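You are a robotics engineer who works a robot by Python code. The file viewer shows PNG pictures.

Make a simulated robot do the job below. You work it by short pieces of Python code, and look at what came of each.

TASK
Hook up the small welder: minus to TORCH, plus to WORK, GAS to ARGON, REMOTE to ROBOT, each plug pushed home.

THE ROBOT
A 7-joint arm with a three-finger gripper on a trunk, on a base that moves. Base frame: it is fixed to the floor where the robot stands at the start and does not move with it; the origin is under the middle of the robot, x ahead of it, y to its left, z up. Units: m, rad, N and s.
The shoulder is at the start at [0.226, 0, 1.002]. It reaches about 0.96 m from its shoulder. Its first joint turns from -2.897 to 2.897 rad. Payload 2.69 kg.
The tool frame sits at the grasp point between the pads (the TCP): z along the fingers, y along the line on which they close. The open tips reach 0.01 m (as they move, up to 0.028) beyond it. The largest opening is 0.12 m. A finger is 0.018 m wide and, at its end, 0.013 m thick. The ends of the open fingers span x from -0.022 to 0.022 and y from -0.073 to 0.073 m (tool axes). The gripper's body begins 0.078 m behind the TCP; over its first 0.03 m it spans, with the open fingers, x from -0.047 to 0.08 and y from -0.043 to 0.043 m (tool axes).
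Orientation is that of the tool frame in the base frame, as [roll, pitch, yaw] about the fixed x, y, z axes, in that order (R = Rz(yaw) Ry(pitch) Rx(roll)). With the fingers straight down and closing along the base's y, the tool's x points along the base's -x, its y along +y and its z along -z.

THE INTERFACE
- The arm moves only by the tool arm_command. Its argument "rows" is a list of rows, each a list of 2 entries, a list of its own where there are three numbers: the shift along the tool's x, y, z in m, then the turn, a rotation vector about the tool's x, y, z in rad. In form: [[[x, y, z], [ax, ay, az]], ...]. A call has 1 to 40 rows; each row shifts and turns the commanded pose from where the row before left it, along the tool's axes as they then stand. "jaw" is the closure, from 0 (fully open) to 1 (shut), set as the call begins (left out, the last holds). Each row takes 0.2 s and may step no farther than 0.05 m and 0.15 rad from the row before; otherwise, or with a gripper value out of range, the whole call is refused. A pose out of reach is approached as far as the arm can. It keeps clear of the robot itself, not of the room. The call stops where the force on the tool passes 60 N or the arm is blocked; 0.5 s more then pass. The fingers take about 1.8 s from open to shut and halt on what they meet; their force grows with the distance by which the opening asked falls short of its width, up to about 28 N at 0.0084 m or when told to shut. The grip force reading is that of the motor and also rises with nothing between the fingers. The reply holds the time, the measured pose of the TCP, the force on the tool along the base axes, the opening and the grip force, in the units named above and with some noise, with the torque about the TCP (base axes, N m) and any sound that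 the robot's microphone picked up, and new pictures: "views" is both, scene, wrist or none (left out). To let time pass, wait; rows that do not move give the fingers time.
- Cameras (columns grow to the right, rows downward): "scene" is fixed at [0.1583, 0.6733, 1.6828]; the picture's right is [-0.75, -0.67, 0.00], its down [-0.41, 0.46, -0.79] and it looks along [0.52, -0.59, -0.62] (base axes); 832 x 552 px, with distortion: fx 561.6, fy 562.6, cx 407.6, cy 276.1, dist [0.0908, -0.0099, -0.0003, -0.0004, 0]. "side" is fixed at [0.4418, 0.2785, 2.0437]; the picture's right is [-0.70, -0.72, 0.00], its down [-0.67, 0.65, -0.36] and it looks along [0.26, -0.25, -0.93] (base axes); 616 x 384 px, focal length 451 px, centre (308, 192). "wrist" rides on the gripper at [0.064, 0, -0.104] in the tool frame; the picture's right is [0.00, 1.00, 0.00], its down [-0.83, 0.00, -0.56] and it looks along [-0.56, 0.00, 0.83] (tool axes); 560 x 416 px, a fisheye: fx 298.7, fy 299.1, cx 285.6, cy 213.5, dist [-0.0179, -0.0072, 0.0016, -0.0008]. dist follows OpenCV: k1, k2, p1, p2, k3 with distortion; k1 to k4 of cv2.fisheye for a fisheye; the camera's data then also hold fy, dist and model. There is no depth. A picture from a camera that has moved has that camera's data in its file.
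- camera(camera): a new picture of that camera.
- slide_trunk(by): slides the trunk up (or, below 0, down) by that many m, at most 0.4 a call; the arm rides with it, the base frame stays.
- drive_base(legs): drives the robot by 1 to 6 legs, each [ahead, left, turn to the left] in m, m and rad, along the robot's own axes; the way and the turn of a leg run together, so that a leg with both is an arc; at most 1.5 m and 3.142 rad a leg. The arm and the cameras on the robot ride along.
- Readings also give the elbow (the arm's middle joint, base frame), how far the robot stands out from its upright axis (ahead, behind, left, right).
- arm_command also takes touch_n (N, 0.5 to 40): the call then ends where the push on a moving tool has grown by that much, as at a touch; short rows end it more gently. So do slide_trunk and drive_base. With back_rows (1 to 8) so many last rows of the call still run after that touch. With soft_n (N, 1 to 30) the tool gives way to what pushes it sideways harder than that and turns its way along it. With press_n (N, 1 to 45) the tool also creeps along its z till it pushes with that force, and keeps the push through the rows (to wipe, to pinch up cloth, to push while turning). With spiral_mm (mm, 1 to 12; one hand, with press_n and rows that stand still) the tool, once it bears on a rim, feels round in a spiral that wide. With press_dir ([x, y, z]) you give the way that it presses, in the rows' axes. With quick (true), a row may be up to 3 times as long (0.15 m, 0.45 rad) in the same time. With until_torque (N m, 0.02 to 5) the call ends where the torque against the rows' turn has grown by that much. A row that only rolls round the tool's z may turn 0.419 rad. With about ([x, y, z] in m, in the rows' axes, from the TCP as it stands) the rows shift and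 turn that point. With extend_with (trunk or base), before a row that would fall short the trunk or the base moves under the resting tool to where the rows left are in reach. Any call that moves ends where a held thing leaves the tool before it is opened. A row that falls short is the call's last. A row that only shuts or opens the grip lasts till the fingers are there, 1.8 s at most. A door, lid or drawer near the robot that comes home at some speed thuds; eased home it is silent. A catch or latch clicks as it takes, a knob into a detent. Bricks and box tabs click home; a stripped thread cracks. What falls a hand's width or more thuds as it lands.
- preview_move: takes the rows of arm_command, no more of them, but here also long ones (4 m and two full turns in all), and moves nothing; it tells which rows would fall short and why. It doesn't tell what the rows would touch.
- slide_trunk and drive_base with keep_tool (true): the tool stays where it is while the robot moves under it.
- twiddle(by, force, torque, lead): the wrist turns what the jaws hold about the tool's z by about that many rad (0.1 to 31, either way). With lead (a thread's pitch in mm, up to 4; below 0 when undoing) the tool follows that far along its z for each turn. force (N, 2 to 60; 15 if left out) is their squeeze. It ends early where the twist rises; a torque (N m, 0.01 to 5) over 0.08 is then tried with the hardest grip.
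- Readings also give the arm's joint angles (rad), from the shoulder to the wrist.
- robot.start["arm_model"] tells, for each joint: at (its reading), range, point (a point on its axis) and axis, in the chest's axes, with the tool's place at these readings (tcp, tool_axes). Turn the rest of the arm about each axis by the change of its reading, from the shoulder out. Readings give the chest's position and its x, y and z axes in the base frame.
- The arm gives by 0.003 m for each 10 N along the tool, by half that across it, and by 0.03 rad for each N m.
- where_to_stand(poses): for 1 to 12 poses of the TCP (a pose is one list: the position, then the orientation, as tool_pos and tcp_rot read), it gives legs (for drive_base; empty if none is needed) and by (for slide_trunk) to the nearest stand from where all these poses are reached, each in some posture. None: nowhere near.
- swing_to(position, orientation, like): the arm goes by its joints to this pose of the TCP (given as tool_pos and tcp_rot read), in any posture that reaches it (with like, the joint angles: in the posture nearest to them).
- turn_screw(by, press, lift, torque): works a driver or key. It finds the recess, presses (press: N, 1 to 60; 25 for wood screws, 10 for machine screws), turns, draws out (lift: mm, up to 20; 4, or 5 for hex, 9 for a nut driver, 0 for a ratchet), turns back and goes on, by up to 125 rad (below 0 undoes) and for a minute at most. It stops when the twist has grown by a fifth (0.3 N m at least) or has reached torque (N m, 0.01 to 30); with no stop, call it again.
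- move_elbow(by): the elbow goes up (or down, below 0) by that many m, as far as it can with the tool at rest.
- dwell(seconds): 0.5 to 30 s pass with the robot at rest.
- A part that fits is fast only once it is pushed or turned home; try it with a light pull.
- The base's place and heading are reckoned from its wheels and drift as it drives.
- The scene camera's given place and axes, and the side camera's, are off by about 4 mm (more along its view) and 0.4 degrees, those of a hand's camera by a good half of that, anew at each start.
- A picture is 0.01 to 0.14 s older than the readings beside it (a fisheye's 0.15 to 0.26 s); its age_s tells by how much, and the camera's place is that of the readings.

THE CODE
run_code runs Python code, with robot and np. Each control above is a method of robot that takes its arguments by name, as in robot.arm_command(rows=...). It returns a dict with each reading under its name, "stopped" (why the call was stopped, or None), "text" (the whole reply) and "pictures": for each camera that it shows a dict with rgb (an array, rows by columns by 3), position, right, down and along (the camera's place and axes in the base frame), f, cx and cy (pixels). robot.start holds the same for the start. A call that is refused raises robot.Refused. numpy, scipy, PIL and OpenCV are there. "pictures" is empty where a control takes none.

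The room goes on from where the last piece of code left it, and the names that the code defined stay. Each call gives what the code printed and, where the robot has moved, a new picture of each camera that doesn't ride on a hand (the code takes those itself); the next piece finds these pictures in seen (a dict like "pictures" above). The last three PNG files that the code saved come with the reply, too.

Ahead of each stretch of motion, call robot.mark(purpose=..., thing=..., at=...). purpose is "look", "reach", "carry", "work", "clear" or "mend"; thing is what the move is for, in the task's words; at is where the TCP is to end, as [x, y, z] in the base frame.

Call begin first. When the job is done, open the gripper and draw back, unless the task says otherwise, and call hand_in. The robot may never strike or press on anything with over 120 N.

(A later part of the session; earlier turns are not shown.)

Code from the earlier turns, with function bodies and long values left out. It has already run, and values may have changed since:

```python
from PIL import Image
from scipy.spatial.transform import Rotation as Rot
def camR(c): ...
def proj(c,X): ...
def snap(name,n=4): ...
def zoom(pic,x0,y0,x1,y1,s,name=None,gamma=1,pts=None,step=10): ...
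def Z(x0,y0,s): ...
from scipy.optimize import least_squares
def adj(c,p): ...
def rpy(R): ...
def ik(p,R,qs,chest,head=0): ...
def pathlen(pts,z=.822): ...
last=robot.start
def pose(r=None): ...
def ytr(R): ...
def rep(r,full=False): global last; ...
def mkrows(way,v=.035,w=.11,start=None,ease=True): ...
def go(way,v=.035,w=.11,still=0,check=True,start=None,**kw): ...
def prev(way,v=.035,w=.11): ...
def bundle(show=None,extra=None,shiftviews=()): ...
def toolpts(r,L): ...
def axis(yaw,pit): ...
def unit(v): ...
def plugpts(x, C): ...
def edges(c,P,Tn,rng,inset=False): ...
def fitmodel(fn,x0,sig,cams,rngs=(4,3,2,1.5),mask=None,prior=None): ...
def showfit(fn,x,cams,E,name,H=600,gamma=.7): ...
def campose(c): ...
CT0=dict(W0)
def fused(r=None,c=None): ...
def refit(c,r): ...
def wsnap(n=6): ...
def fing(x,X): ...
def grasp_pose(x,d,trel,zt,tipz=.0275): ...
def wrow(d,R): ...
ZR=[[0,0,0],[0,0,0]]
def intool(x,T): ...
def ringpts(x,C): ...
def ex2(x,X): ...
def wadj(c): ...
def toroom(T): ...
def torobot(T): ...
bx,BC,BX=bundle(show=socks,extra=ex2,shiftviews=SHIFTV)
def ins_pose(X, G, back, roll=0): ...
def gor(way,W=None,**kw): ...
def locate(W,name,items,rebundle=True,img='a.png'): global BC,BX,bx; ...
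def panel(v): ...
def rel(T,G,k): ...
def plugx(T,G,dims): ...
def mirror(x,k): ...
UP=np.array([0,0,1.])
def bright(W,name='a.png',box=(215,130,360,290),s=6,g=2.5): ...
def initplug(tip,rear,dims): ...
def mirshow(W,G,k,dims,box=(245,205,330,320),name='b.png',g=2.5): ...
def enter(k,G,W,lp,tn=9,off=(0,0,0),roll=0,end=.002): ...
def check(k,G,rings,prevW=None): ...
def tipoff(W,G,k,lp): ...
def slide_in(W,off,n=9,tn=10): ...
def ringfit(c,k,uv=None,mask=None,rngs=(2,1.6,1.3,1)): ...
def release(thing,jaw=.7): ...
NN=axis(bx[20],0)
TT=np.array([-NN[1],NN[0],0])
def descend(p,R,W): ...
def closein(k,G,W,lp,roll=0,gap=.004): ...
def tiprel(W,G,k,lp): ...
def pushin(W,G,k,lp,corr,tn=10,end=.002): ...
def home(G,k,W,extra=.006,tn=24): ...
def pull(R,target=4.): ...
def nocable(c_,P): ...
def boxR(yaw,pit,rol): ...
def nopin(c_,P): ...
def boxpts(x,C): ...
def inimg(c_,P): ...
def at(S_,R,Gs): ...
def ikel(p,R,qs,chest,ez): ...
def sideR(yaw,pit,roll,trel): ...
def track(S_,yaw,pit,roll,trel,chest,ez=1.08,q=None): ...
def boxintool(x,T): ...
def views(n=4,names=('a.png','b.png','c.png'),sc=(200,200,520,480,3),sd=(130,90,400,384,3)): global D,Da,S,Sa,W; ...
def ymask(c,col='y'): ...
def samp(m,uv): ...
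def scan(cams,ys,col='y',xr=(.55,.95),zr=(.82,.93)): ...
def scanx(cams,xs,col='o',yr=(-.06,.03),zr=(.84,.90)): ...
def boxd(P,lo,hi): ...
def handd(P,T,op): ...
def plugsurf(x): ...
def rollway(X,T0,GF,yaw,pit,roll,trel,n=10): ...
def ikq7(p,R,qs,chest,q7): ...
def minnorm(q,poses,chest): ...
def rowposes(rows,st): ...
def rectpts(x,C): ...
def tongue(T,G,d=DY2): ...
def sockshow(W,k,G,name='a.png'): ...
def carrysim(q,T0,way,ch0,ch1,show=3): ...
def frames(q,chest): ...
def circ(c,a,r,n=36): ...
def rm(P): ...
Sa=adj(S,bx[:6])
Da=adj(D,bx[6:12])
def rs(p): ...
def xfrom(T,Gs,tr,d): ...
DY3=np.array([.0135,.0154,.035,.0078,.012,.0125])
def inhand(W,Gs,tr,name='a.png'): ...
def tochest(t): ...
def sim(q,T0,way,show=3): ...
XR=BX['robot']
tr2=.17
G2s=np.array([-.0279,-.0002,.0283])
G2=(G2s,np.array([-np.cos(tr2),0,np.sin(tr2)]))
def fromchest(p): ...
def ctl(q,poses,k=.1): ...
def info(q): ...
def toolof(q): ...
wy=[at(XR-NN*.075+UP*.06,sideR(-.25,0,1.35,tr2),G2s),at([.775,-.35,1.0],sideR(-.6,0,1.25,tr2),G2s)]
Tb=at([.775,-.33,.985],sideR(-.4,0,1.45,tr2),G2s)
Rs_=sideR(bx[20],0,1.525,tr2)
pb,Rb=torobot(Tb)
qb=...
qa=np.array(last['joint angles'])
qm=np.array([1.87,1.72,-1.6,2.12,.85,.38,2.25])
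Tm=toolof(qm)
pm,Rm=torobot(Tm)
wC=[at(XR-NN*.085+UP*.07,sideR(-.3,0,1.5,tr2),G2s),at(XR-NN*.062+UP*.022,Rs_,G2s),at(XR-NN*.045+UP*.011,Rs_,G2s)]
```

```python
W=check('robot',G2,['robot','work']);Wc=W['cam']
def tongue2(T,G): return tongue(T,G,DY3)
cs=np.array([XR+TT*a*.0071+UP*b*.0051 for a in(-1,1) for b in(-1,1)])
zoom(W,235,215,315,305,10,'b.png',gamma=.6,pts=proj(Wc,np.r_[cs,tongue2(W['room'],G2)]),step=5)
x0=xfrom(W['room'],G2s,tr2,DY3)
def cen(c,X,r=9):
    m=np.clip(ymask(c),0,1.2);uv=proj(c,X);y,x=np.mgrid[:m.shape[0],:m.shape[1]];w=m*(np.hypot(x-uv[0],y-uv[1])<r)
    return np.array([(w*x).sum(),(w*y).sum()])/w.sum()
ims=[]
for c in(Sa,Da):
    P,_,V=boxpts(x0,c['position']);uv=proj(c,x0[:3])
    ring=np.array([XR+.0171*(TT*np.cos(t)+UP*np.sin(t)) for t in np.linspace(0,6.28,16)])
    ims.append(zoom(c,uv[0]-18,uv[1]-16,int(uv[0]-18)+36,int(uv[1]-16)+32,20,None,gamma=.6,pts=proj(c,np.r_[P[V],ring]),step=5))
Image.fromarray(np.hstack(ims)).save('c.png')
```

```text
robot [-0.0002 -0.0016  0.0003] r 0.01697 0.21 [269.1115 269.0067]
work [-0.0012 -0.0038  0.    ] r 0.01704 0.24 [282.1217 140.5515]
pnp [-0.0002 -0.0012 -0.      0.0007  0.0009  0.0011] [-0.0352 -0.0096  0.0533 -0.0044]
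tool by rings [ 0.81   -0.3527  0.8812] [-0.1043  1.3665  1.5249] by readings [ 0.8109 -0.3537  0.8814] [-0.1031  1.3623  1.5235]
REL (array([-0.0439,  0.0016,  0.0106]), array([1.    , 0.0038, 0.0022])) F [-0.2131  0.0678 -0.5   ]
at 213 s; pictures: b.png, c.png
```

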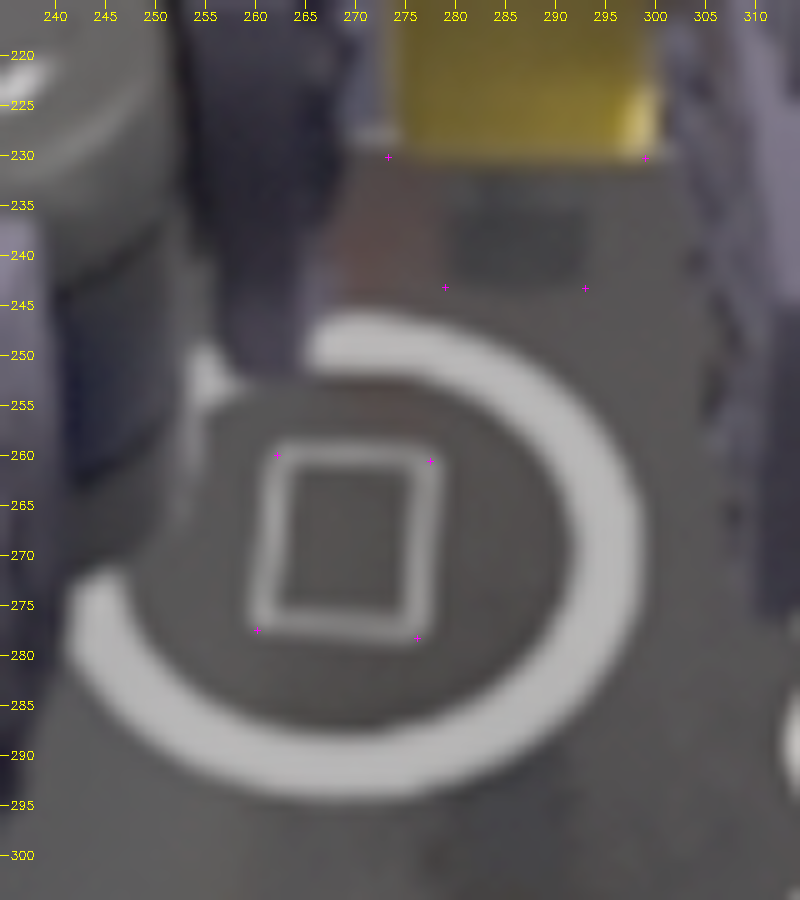

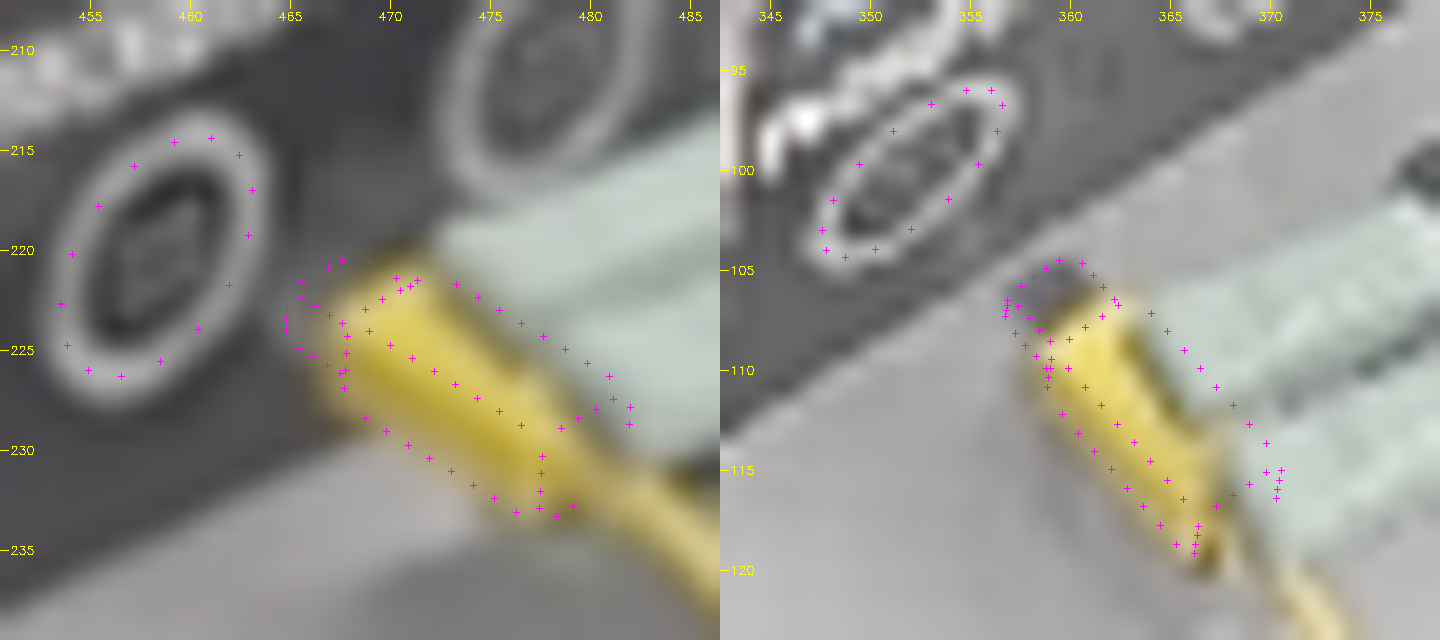

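```python
G2s=np.array([-.0281,-.0002,.0286]);G2=(G2s,G2[1]);lp=.0125
R=W['room'][1]
rows=mkrows([at(XR-NN*.030+UP*.0008,R,G2s),at(XR-NN*(lp+.005),R,G2s)],v=.0035,start=W['room'],ease=False)+[ZR]*2
rep(robot.arm_command(rows=rows,touch_n=5))
Wp=W;W=check('robot',G2,['robot','work'],Wp);Wc=W['cam']
def sockshow2(name='b.png'): zoom(W,250,195,325,285,10,name,gamma=.6,pts=proj(W['cam'],np.r_[cs,tongue2(W['room'],G2)]),step=5)
sockshow2();zoom(W,0,0,560,416,2,'c.png',gamma=.8,step=20)
print(*info(np.array(last['joint angles'])))
```

```text
t 215.0 p [0.8285, -0.3661, 0.8707] ytr [-0.125  1.338  1.522] F [-0.3, -0.1, 0.1] M [0.0, 0.02, 0.0] w 0.0142 g 27.4 q [1.267, 1.712, -2.094, 1.354, 0.37, 1.29, 2.655] stopped None
   > mean force: [0.16, -0.18, -0.51]
   > joints allow a turn about the tool's z of: [0.524, -6.283]
   > stops so far: 1
robot [-0.001  -0.0023  0.0005] r 0.01736 0.33 [286.4734 241.25  ]
work [-0.0004 -0.0029 -0.0002] r 0.01709 0.3 [292.7609 118.9272]
pnp [-0.0006 -0.0013  0.0002  0.0004  0.002   0.0022] [-0.0699 -0.0185  0.1105  0.0107]
tool by rings [ 0.8333 -0.3598  0.8703] [-0.1122  1.363   1.5257] by readings [ 0.834  -0.3611  0.8708] [-0.1098  1.3527  1.5227]
REL (array([-0.0195, -0.0016, -0.0003]), array([1.    , 0.0029, 0.0018])) F [-0.2809 -0.1453  0.1   ]
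[ 1.27  1.71 -2.09  1.35  0.37  1.29  2.66] tip [ 0.883 -0.345  0.87 ] z [ 0.32  0.95 -0.05] ax [ 0.99 -0.15  0.  ] el [ 0.44 -0.54  1.04] fa 0.992 wr [ 0.76  -0.584  0.882]
at 215 s; pictures: scene, side, b.png, c.png
```

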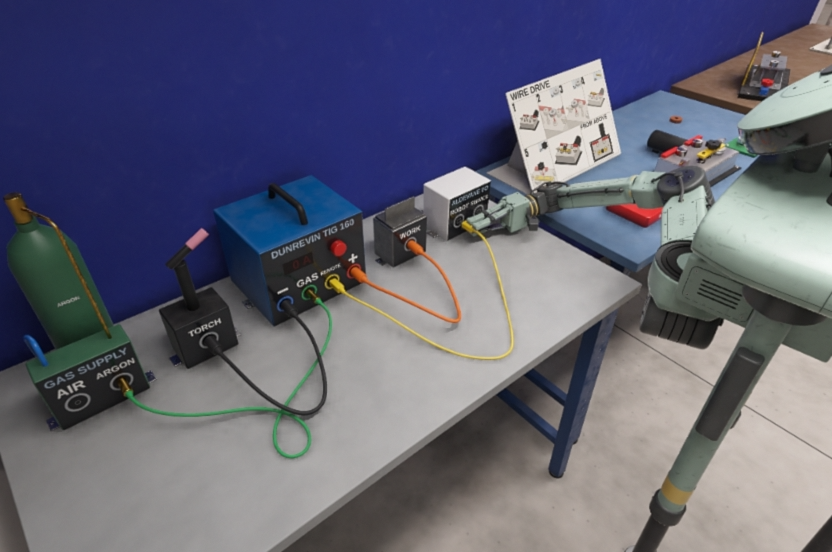

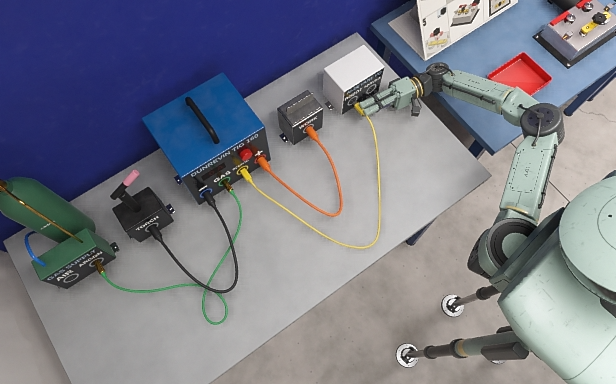

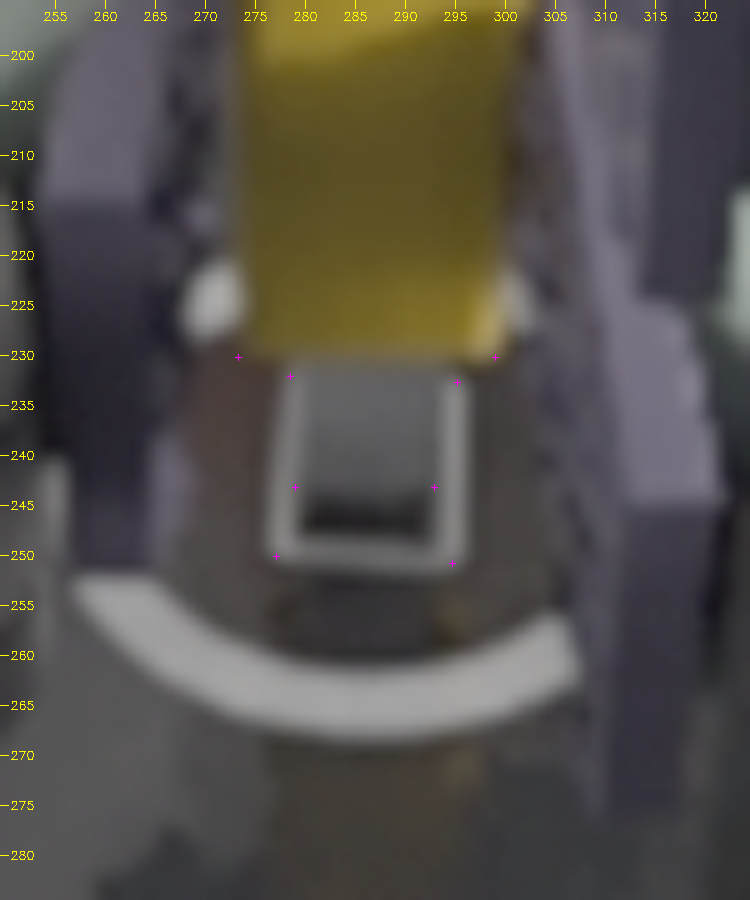

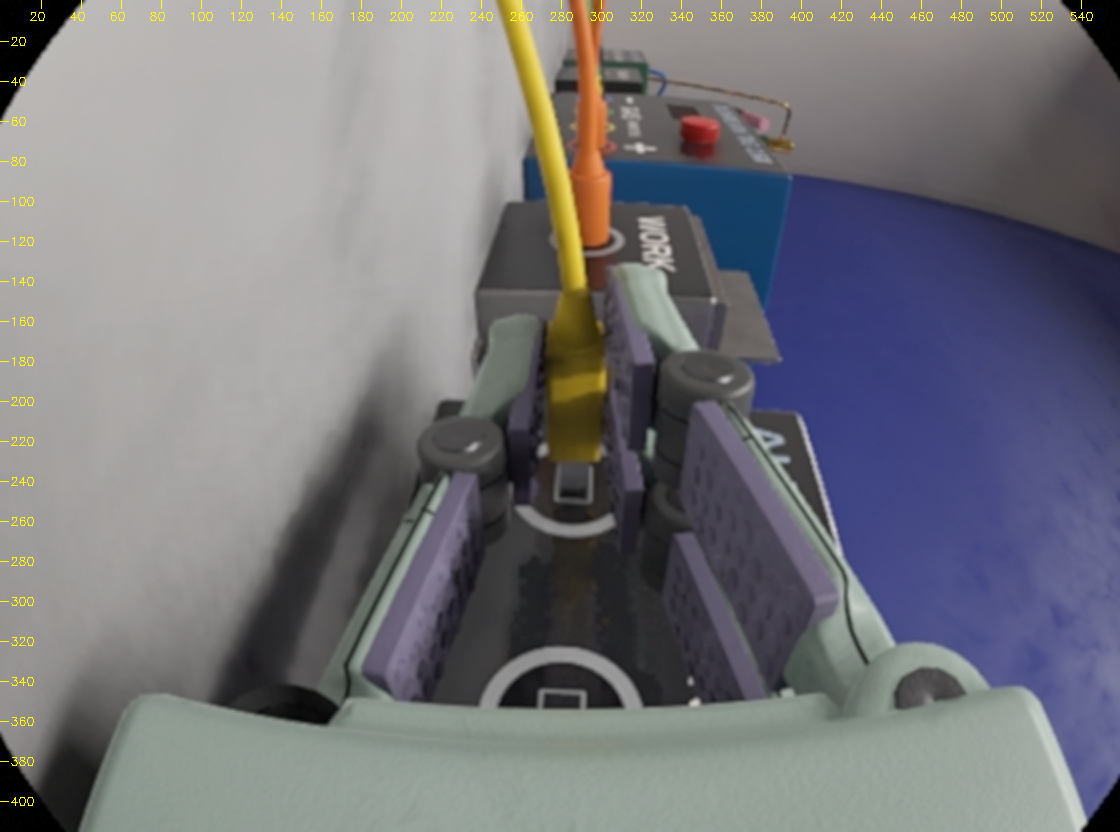

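```python
W=wsnap(10);c=wadj(W)
def peak(c,u,v0,v1):
    g=c['rgb'].astype(float).mean(2)[v0:v1,u-3:u+4].mean(1);g=np.clip(g-(g.max()+np.median([g[0],g[-1]]))/2,0,None);return v0+(g*np.arange(len(g))).sum()/g.sum()
ob=[(BX['service']+TT*.0071,(280.3,peak(W,280,341,350))),(BX['service']+TT*.0171,(281,peak(W,281,317,336))),(XR-TT*.0171,(285.2,peak(W,285,257,273))),(XR-TT*.0071,(286,peak(W,286,246,255)))]
x,sd,E,rms=ringfit(Wc|{'rgb':W['rgb']},'work',None);ob.append((BX['work'],proj(Wc,x[:3])))
for X,uv in ob: print(uv,proj(Wc,X))
s=least_squares(lambda p:np.r_[np.concatenate([(proj(adj(c,p),X)-uv)/[.5,.2] for X,uv in ob]),p/([.002]*3+[.003]*3)],np.zeros(6),x_scale=.001)
c2=adj(c,s.x);ct=adj(CT0,bx[12:18]);R_=camR(c2).T@camR(ct);T2=(c2['position']-R_@ct['position'],R_);print(s.fun[:-6],rel(T2,G2,'robot'))
W['room']=T2;W['cam']=c2
P=tongue2(T2,G2)[:4];Pm=P-2*((P-XR-NN*.001)@NN)[:,None]*NN
zoom(W,262,222,310,282,14,'a.png',gamma=.45,pts=proj(c2,np.r_[P,Pm]),step=5)
S=snap('scene',10);D=snap('side',10);Sa=adj(S,bx[:6]);Da=adj(D,bx[6:12])
x0=xfrom(T2,G2s,tr2,DY3);ims=[]
for c in(Sa,Da):
    P,_,V=boxpts(x0,c['position']);uv=proj(c,x0[:3])
    ims.append(zoom(c,uv[0]-14,uv[1]-14,int(uv[0]-14)+30,int(uv[1]-14)+30,24,None,gamma=.6,pts=proj(c,np.r_[P[V],ring]),step=5))
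Image.fromarray(np.hstack(ims)).save('c.png')
```

```text
(280.3, np.float64(345.40241832838353)) [280.8558 344.5126]
(281, np.float64(326.8833215046132)) [281.8895 325.8009]
(285.2, np.float64(264.82610076206606)) [285.159  264.3421]
(286, np.float64(250.00868149755834)) [285.9065 250.4823]
[292.7635 118.9365] [292.8714 118.9378]
[-0.049   0.664   0.7671 -1.4056 -0.6181 -1.4969 -0.6185  2.7543  0.698  -0.7966] (array([-0.0183, -0.0006, -0.0002]), array([1.    , 0.0062, 0.002 ]))
at 215 s; pictures: a.png, c.png
```

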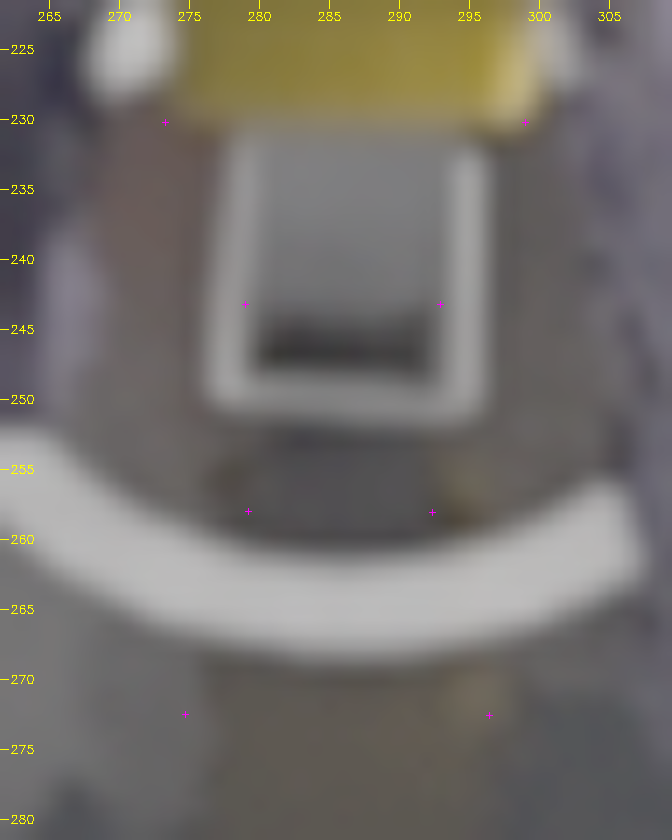

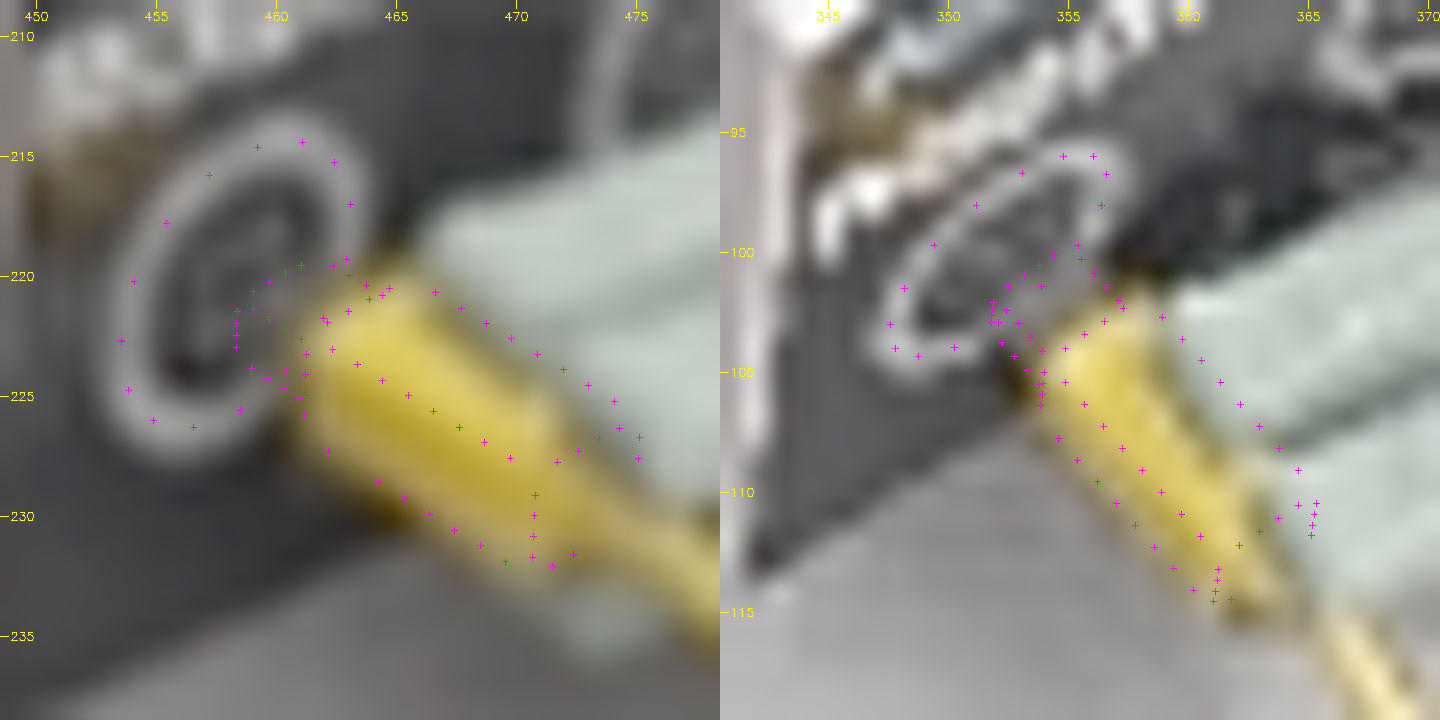

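```python
robot.mark(purpose='work',thing='ROBOT plug of the yellow lead',at=torobot(at(XR-NN*.002,T2[1],G2s))[0].tolist())
pushin(W,G2,'robot',lp,TT*.0005+UP*.0001,tn=8,end=.004)
def check2():
    global W
    Wp=W;W=wsnap(8);c=wadj(W);d=Wp['room'][0]-toroom(Wp['tool'])[0];c['position']=c['position']+d;ob=[]
    for X,h in((BX['service']+TT*.0171,10),(XR-TT*.0171,8)):
        uv=proj(c,X);ob.append((X,peak(W,int(round(uv[0])),int(uv[1]-h),int(uv[1]+h+1))))
    x,sd,E,rms=ringfit(c,'work',None);uw=proj(c,x[:3])
    s=least_squares(lambda p:np.r_[[(proj(adj(c,p),X)[1]-v)/.2 for X,v in ob],(proj(adj(c,p),BX['work'])-uw)/.3,p/([.001]*3+[.003]*3)],np.zeros(6),x_scale=.001)
    c2=adj(c,s.x);R_=camR(c2).T@camR(ct);W['room']=(c2['position']-R_@ct['position'],R_);W['cam']=c2
    T=toroom(W['tool']);print('REL',rel(W['room'],G2,'robot'),'by readings',rel((T[0]+d,T[1]),G2,'robot')[0],'F',panel(np.array(last['ft_force'])))
check2();sockshow2()
```

```text
t 217.2 p [0.8399, -0.365, 0.8716] ytr [-0.147  1.338  1.527] F [3.4, 0.6, -1.3] M [0.01, 0.02, -0.08] w 0.0142 g 28.1 q [1.241, 1.702, -2.091, 1.314, 0.37, 1.3, 2.667] stopped stopped in row 8: the force on the tool changed by as much as was asked; the commanded pose now lies on the row's line, as far along as the tool got
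   > joints allow a turn about the tool's z of: [0.524, -6.283]
   > stops so far: 1
   > stopped in row 8: the force on the tool changed by as much as was asked; the commanded pose now lies on the row's line, as far along as the tool got
REL (array([-0.0082, -0.0002,  0.0004]), array([1.    , 0.0046, 0.0012])) by readings [-0.0075  0.0005  0.0006] F [ 3.2657  1.1203 -1.3   ]
at 217 s; pictures: scene, side, b.png
```

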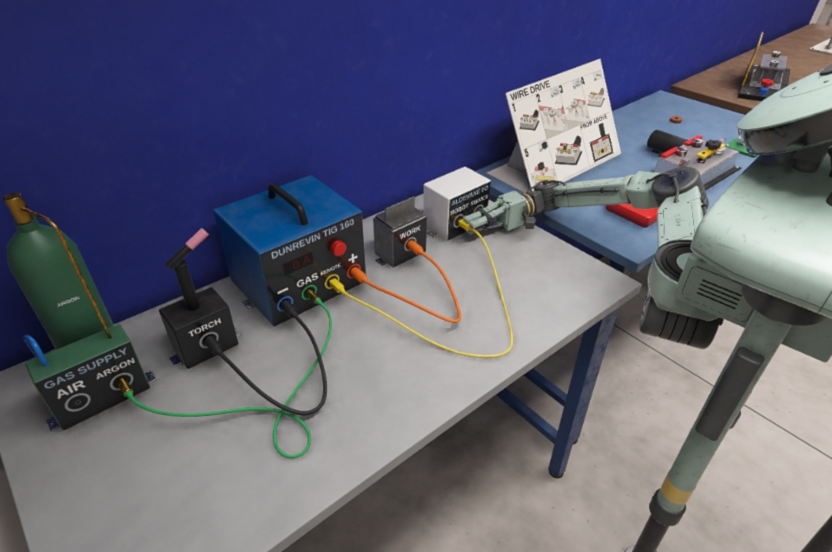

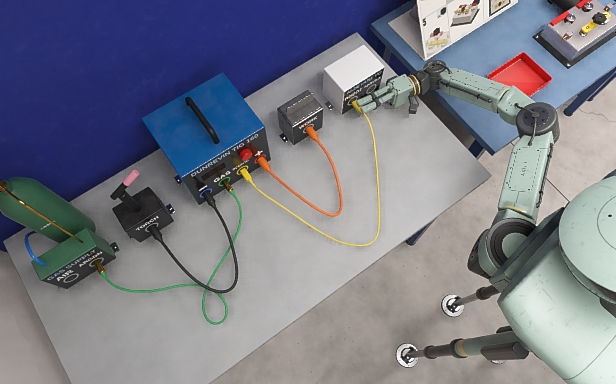

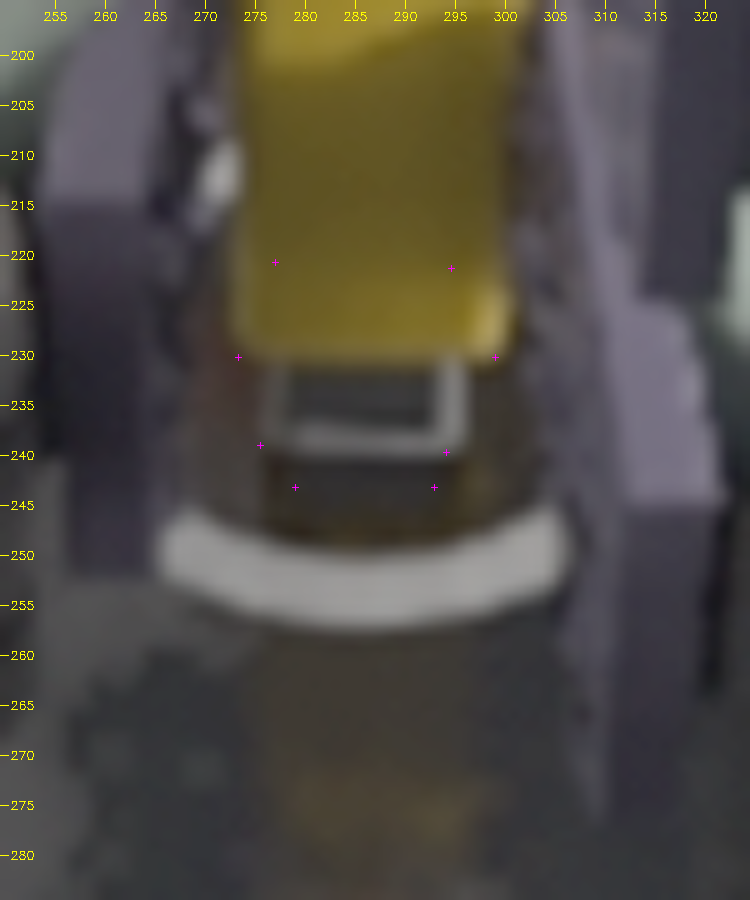

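```python
R=W['room'][1];d=.0128;n=11
rep(robot.arm_command(rows=[wrow(NN*d/n+(-UP*.0002+TT*.0002)*(i==0),R) for i in range(n)]+[ZR],touch_n=26))
check2();sockshow2()
S=snap('scene',6);D=snap('side',6);zoom(S,430,180,570,260,7,'a.png',gamma=.7);zoom(D,330,50,460,130,8,'c.png',gamma=.7)
```

```text
t 219.7 p [0.8465, -0.3674, 0.8725] ytr [-0.16   1.296  1.526] F [-12.8, 0.1, -0.6] M [0.04, -0.03, 0.2] w 0.0142 g 27.6 q [1.211, 1.689, -2.091, 1.262, 0.365, 1.33, 2.683] stopped None
   > joints allow a turn about the tool's z of: [0.524, -6.283]
   > heard: snap
   > stops so far: 1
REL (array([-0.0028,  0.    ,  0.0004]), array([ 0.9999,  0.0166, -0.    ])) by readings [-0.0016 -0.0001  0.0006] F [-12.6605  -1.8872  -0.6   ]
at 220 s; pictures: scene, side, b.png, a.png, c.png
```

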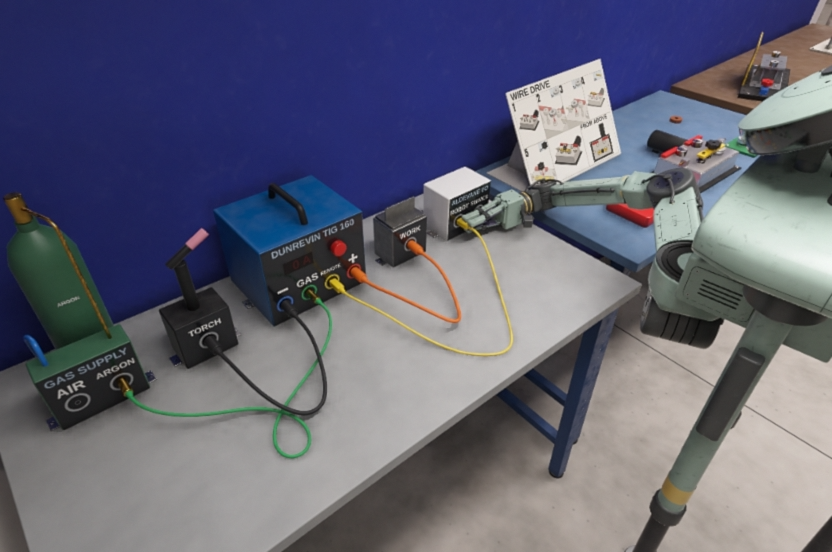

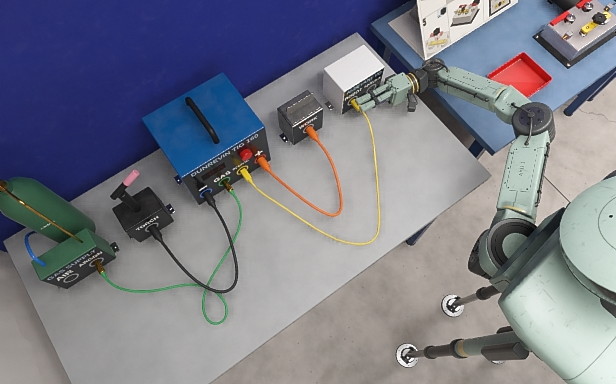

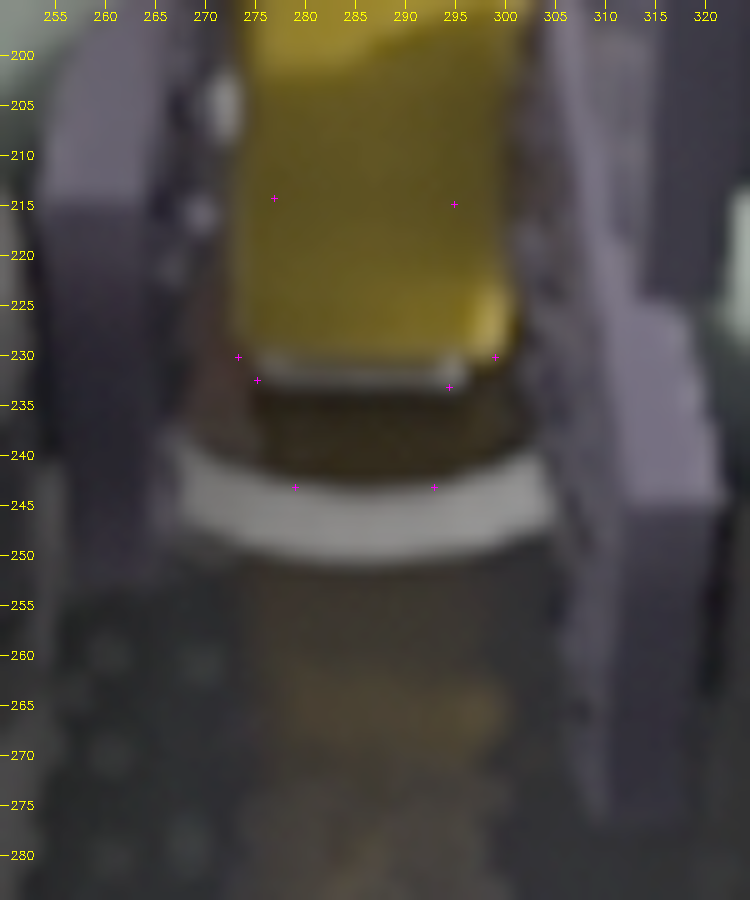

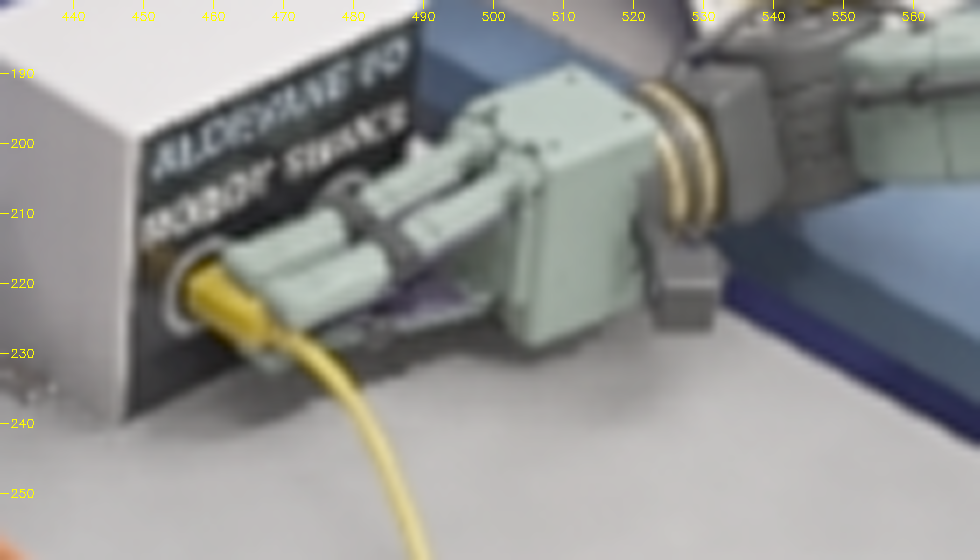

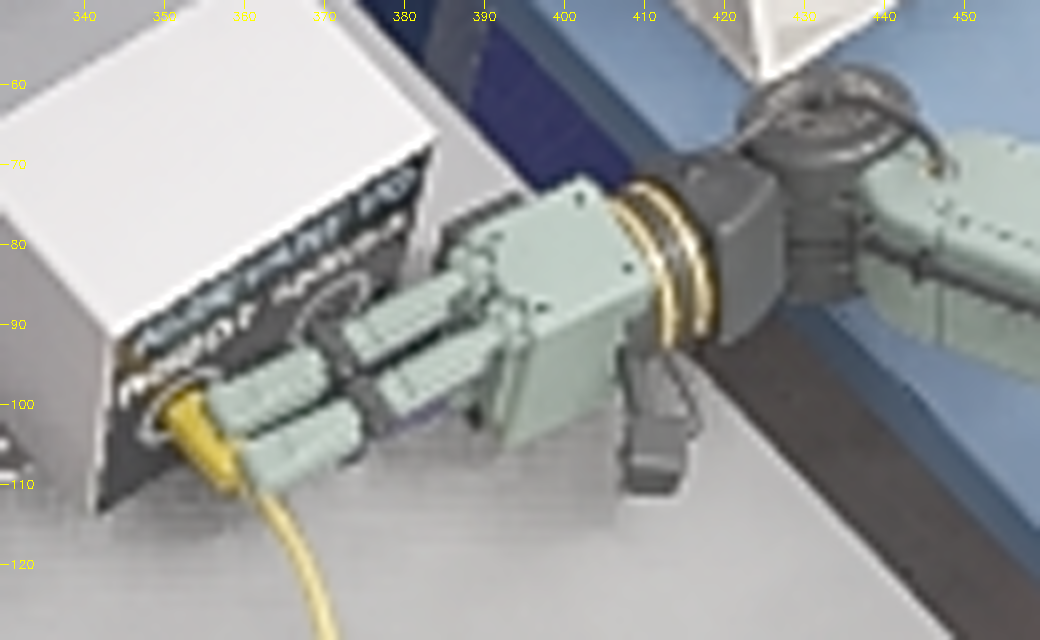

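```python
def prof(W): return peak(W,285,240,256),np.round(W['rgb'][226:238,282:289].astype(float).mean(1)[:,[0,2]].T)
print(*prof(W))
rep(robot.arm_command(rows=[wrow(NN*.0012,R)]*2+[ZR]*2,touch_n=14))
check2();print(*prof(W));sockshow2('a.png')
pull(R,3.5)
check2();print(*prof(W));sockshow2('b.png')
```

```text
247.37434343434344 [[58. 59. 60. 58. 50. 41. 40. 29. 15. 11. 14. 15.]
 [ 9.  9. 11. 14. 16. 21. 30. 23. 10.  5.  6.  6.]]
t 220.7 p [0.8467, -0.3675, 0.8722] ytr [-0.122  1.358  1.529] F [-20.5, 0.2, 2.9] M [0.02, -0.09, 0.3] w 0.0142 g 27.3 q [1.206, 1.684, -2.091, 1.251, 0.363, 1.337, 2.683] stopped None
   > mean force: [-20.32, 0.37, 2.33]
   > joints allow a turn about the tool's z of: [0.524, -6.283]
   > stops so far: 1
REL (array([-0.0015, -0.0003,  0.0005]), array([0.9998, 0.0185, 0.0026])) by readings [-0.0022 -0.      0.0002] F [-20.2828  -2.9831   2.9   ]
245.05446775446777 [[55. 56. 56. 56. 47. 32. 18. 13. 14. 15. 16. 17.]
 [ 8.  8. 10. 12. 11.  6.  2.  3.  5.  6.  6.  6.]]
t 221.8 p [0.8473, -0.3657, 0.8714] ytr [-0.045  1.431  1.529] F [3.2, -1.4, 1.5] M [0.04, -0.11, -0.04] w 0.0142 g 28.0 q [1.227, 1.691, -2.086, 1.288, 0.368, 1.302, 2.672] stopped None
   > joints allow a turn about the tool's z of: [0.524, -6.283]
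   > stops so far: 1
REL (array([-0.0022, -0.0006,  0.0003]), array([ 1.    , -0.0003,  0.0062])) by readings [-0.0016  0.      0.0005] F [ 3.3785 -0.8866  1.5   ]
245.78793825222397 [[54. 55. 55. 54. 46. 32. 19. 14. 14. 14. 15. 16.]
 [ 8.  8.  9. 12. 12.  7.  3.  3.  5.  6.  6.  6.]]
at 222 s; pictures: scene, side, a.png, b.png
```

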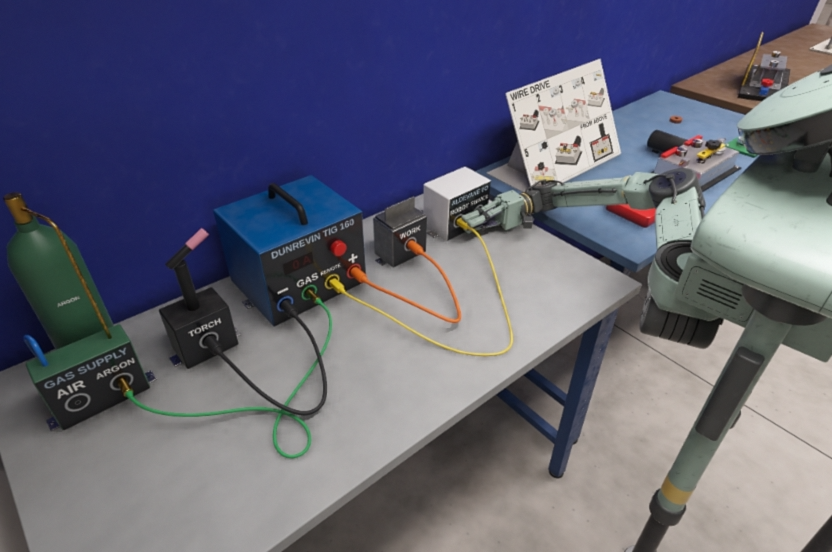

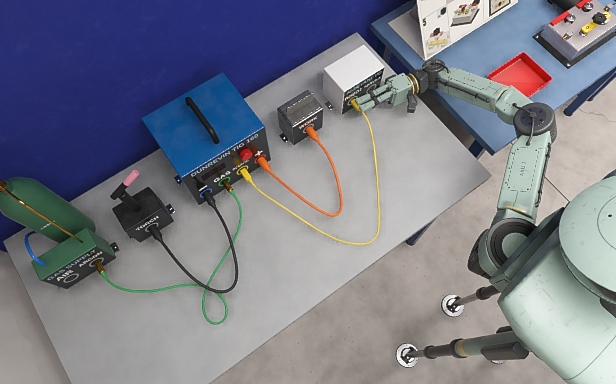

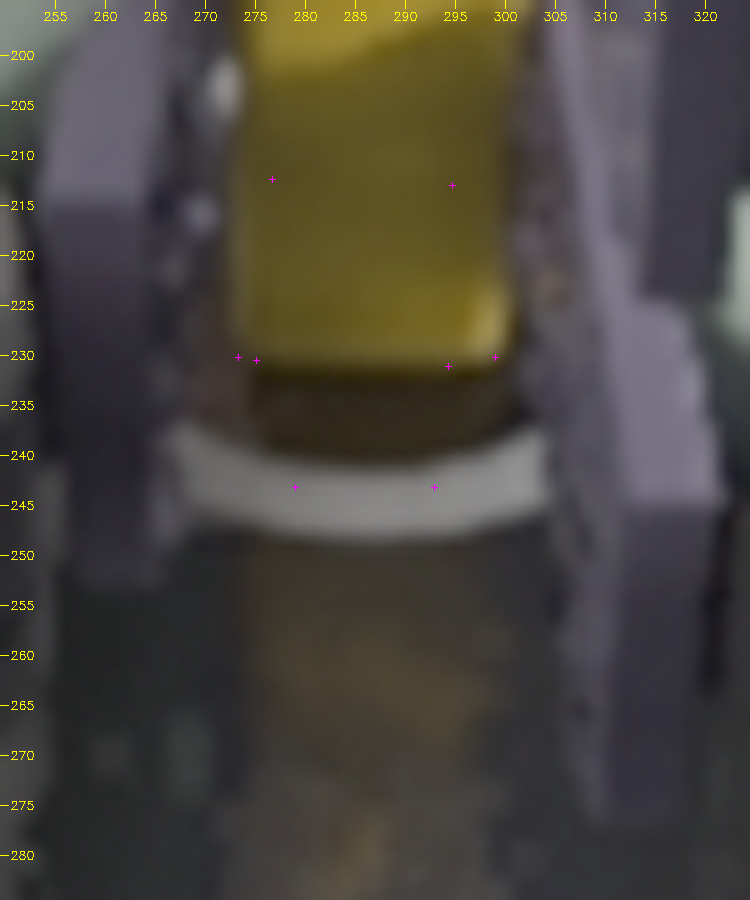

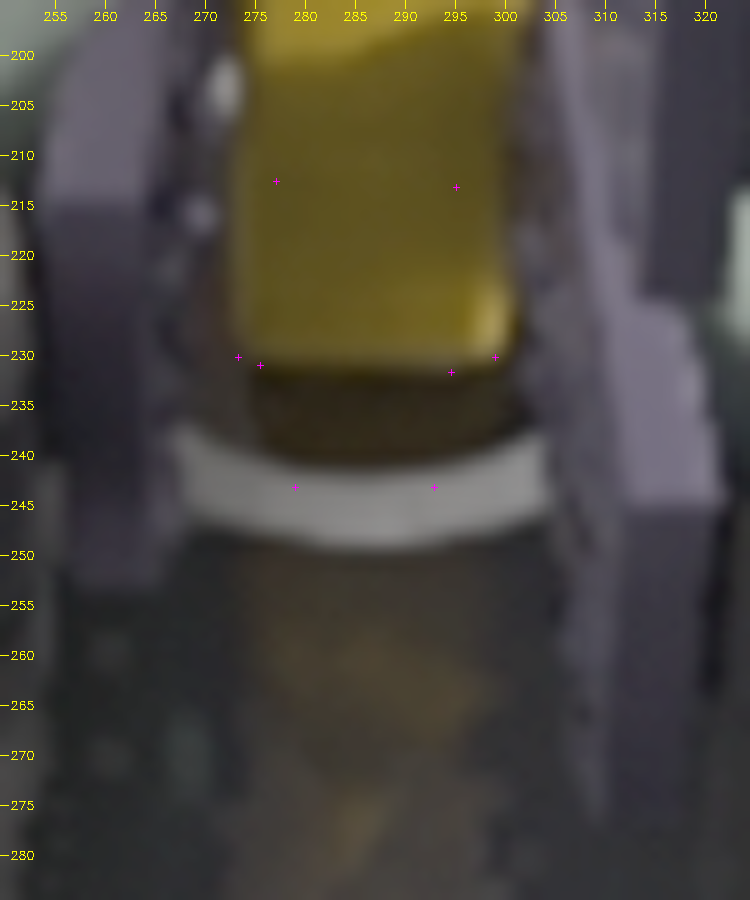

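```python
p1,R1=toroom(fused())
Rend=sideR(-.3,0,1.55,tr2)
wE=[(p1-R1[:,2]*.026-NN*.004+UP*.001,R1),(p1-R1[:,2]*.034-NN*.025+UP*.04,R1),(p1-R1[:,2]*.036-NN*.085+UP*.13,Rend)]
rowsE=mkrows(wE,v=.014,w=.1,start=(p1,R1))
o=ctl(np.array(last['joint angles']),[tochest(t) for t in rowposes(rowsE,(p1,R1))],.35)
for q in o[::2]: print(*info(q))
if min(info(q)[10] for q in o)>.95 and max(q[6] for q in o)<2.9:
    robot.mark(purpose='clear',thing='ROBOT plug of the yellow lead',at=torobot(wE[-1])[0].tolist())
    rep(robot.arm_command(rows=[ZR],jaw=.77))
    rep(robot.arm_command(rows=rowsE+[ZR]*2))
views(8,sc=(20,150,560,470,2),sd=(40,30,560,350,2))
```

```text
[ 1.23  1.7  -2.1   1.27  0.38  1.33  2.66] tip [ 0.897 -0.354  0.87 ] z [ 0.32  0.95 -0.04] ax [ 0.99 -0.16  0.01] el [ 0.45 -0.53  1.03] fa 0.99 wr [ 0.773 -0.593  0.881]
[ 1.25  1.73 -2.13  1.27  0.4   1.37  2.65] tip [ 0.884 -0.371  0.875] z [ 0.32  0.95 -0.04] ax [ 0.99 -0.16  0.01] el [ 0.44 -0.54  1.04] fa 0.998 wr [ 0.759 -0.61   0.885]
[ 1.29  1.79 -2.13  1.34  0.44  1.37  2.66] tip [ 0.869 -0.374  0.901] z [ 0.32  0.95 -0.04] ax [ 0.99 -0.16  0.01] el [ 0.43 -0.54  1.06] fa 1.023 wr [ 0.745 -0.613  0.912]
[ 1.35  1.86 -2.13  1.43  0.49  1.35  2.65] tip [ 0.855 -0.375  0.926] z [ 0.34  0.94 -0.04] ax [ 0.98 -0.18  0.  ] el [ 0.41 -0.54  1.09] fa 1.049 wr [ 0.725 -0.611  0.936]
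[ 1.41  1.93 -2.11  1.53  0.54  1.31  2.64] tip [ 0.84  -0.376  0.95 ] z [ 0.38  0.93 -0.03] ax [ 0.98 -0.22  0.  ] el [ 0.38 -0.54  1.11] fa 1.072 wr [ 0.702 -0.607  0.958]
[ 1.48  2.   -2.09  1.62  0.58  1.28  2.63] tip [ 0.825 -0.376  0.973] z [ 0.41  0.91 -0.03] ax [ 0.97 -0.25  0.  ] el [ 0.36 -0.54  1.14] fa 1.095 wr [ 0.679 -0.602  0.98 ]
[ 1.56  2.06 -2.05  1.71  0.63  1.25  2.63] tip [ 0.81  -0.375  0.996] z [ 0.44  0.9  -0.02] ax [ 0.96 -0.29  0.  ] el [ 0.33 -0.53  1.16] fa 1.117 wr [ 0.655 -0.595  1.002]
t 223.0 p [0.8472, -0.3658, 0.8713] ytr [-0.045  1.431  1.529] F [-0.7, 0.6, -0.6] M [0.01, 0.02, -0.01] w 0.0271 g 0.1 q [1.227, 1.689, -2.084, 1.288, 0.368, 1.302, 2.672] stopped None
   > mean force: [0.05, 0.03, -0.13]
   > joints allow a turn about the tool's z of: [0.524, -6.283]
   > stops so far: 1
t 226.3 p [0.7497, -0.3876, 1.0018] ytr [-0.394  1.262  1.546] F [0.5, 0.1, -0.8] M [-0.03, 0.02, 0.01] w 0.0271 g 0.0 q [1.623, 1.977, -1.932, 1.731, 0.515, 1.183, 2.723] stopped None
   > mean force: [0.27, 0.36, 0.21]
   > joints allow a turn about the tool's z of: [0.0, -6.283]
   > stops so far: 1
at 226 s; pictures: scene, side, a.png, b.png, c.png
```

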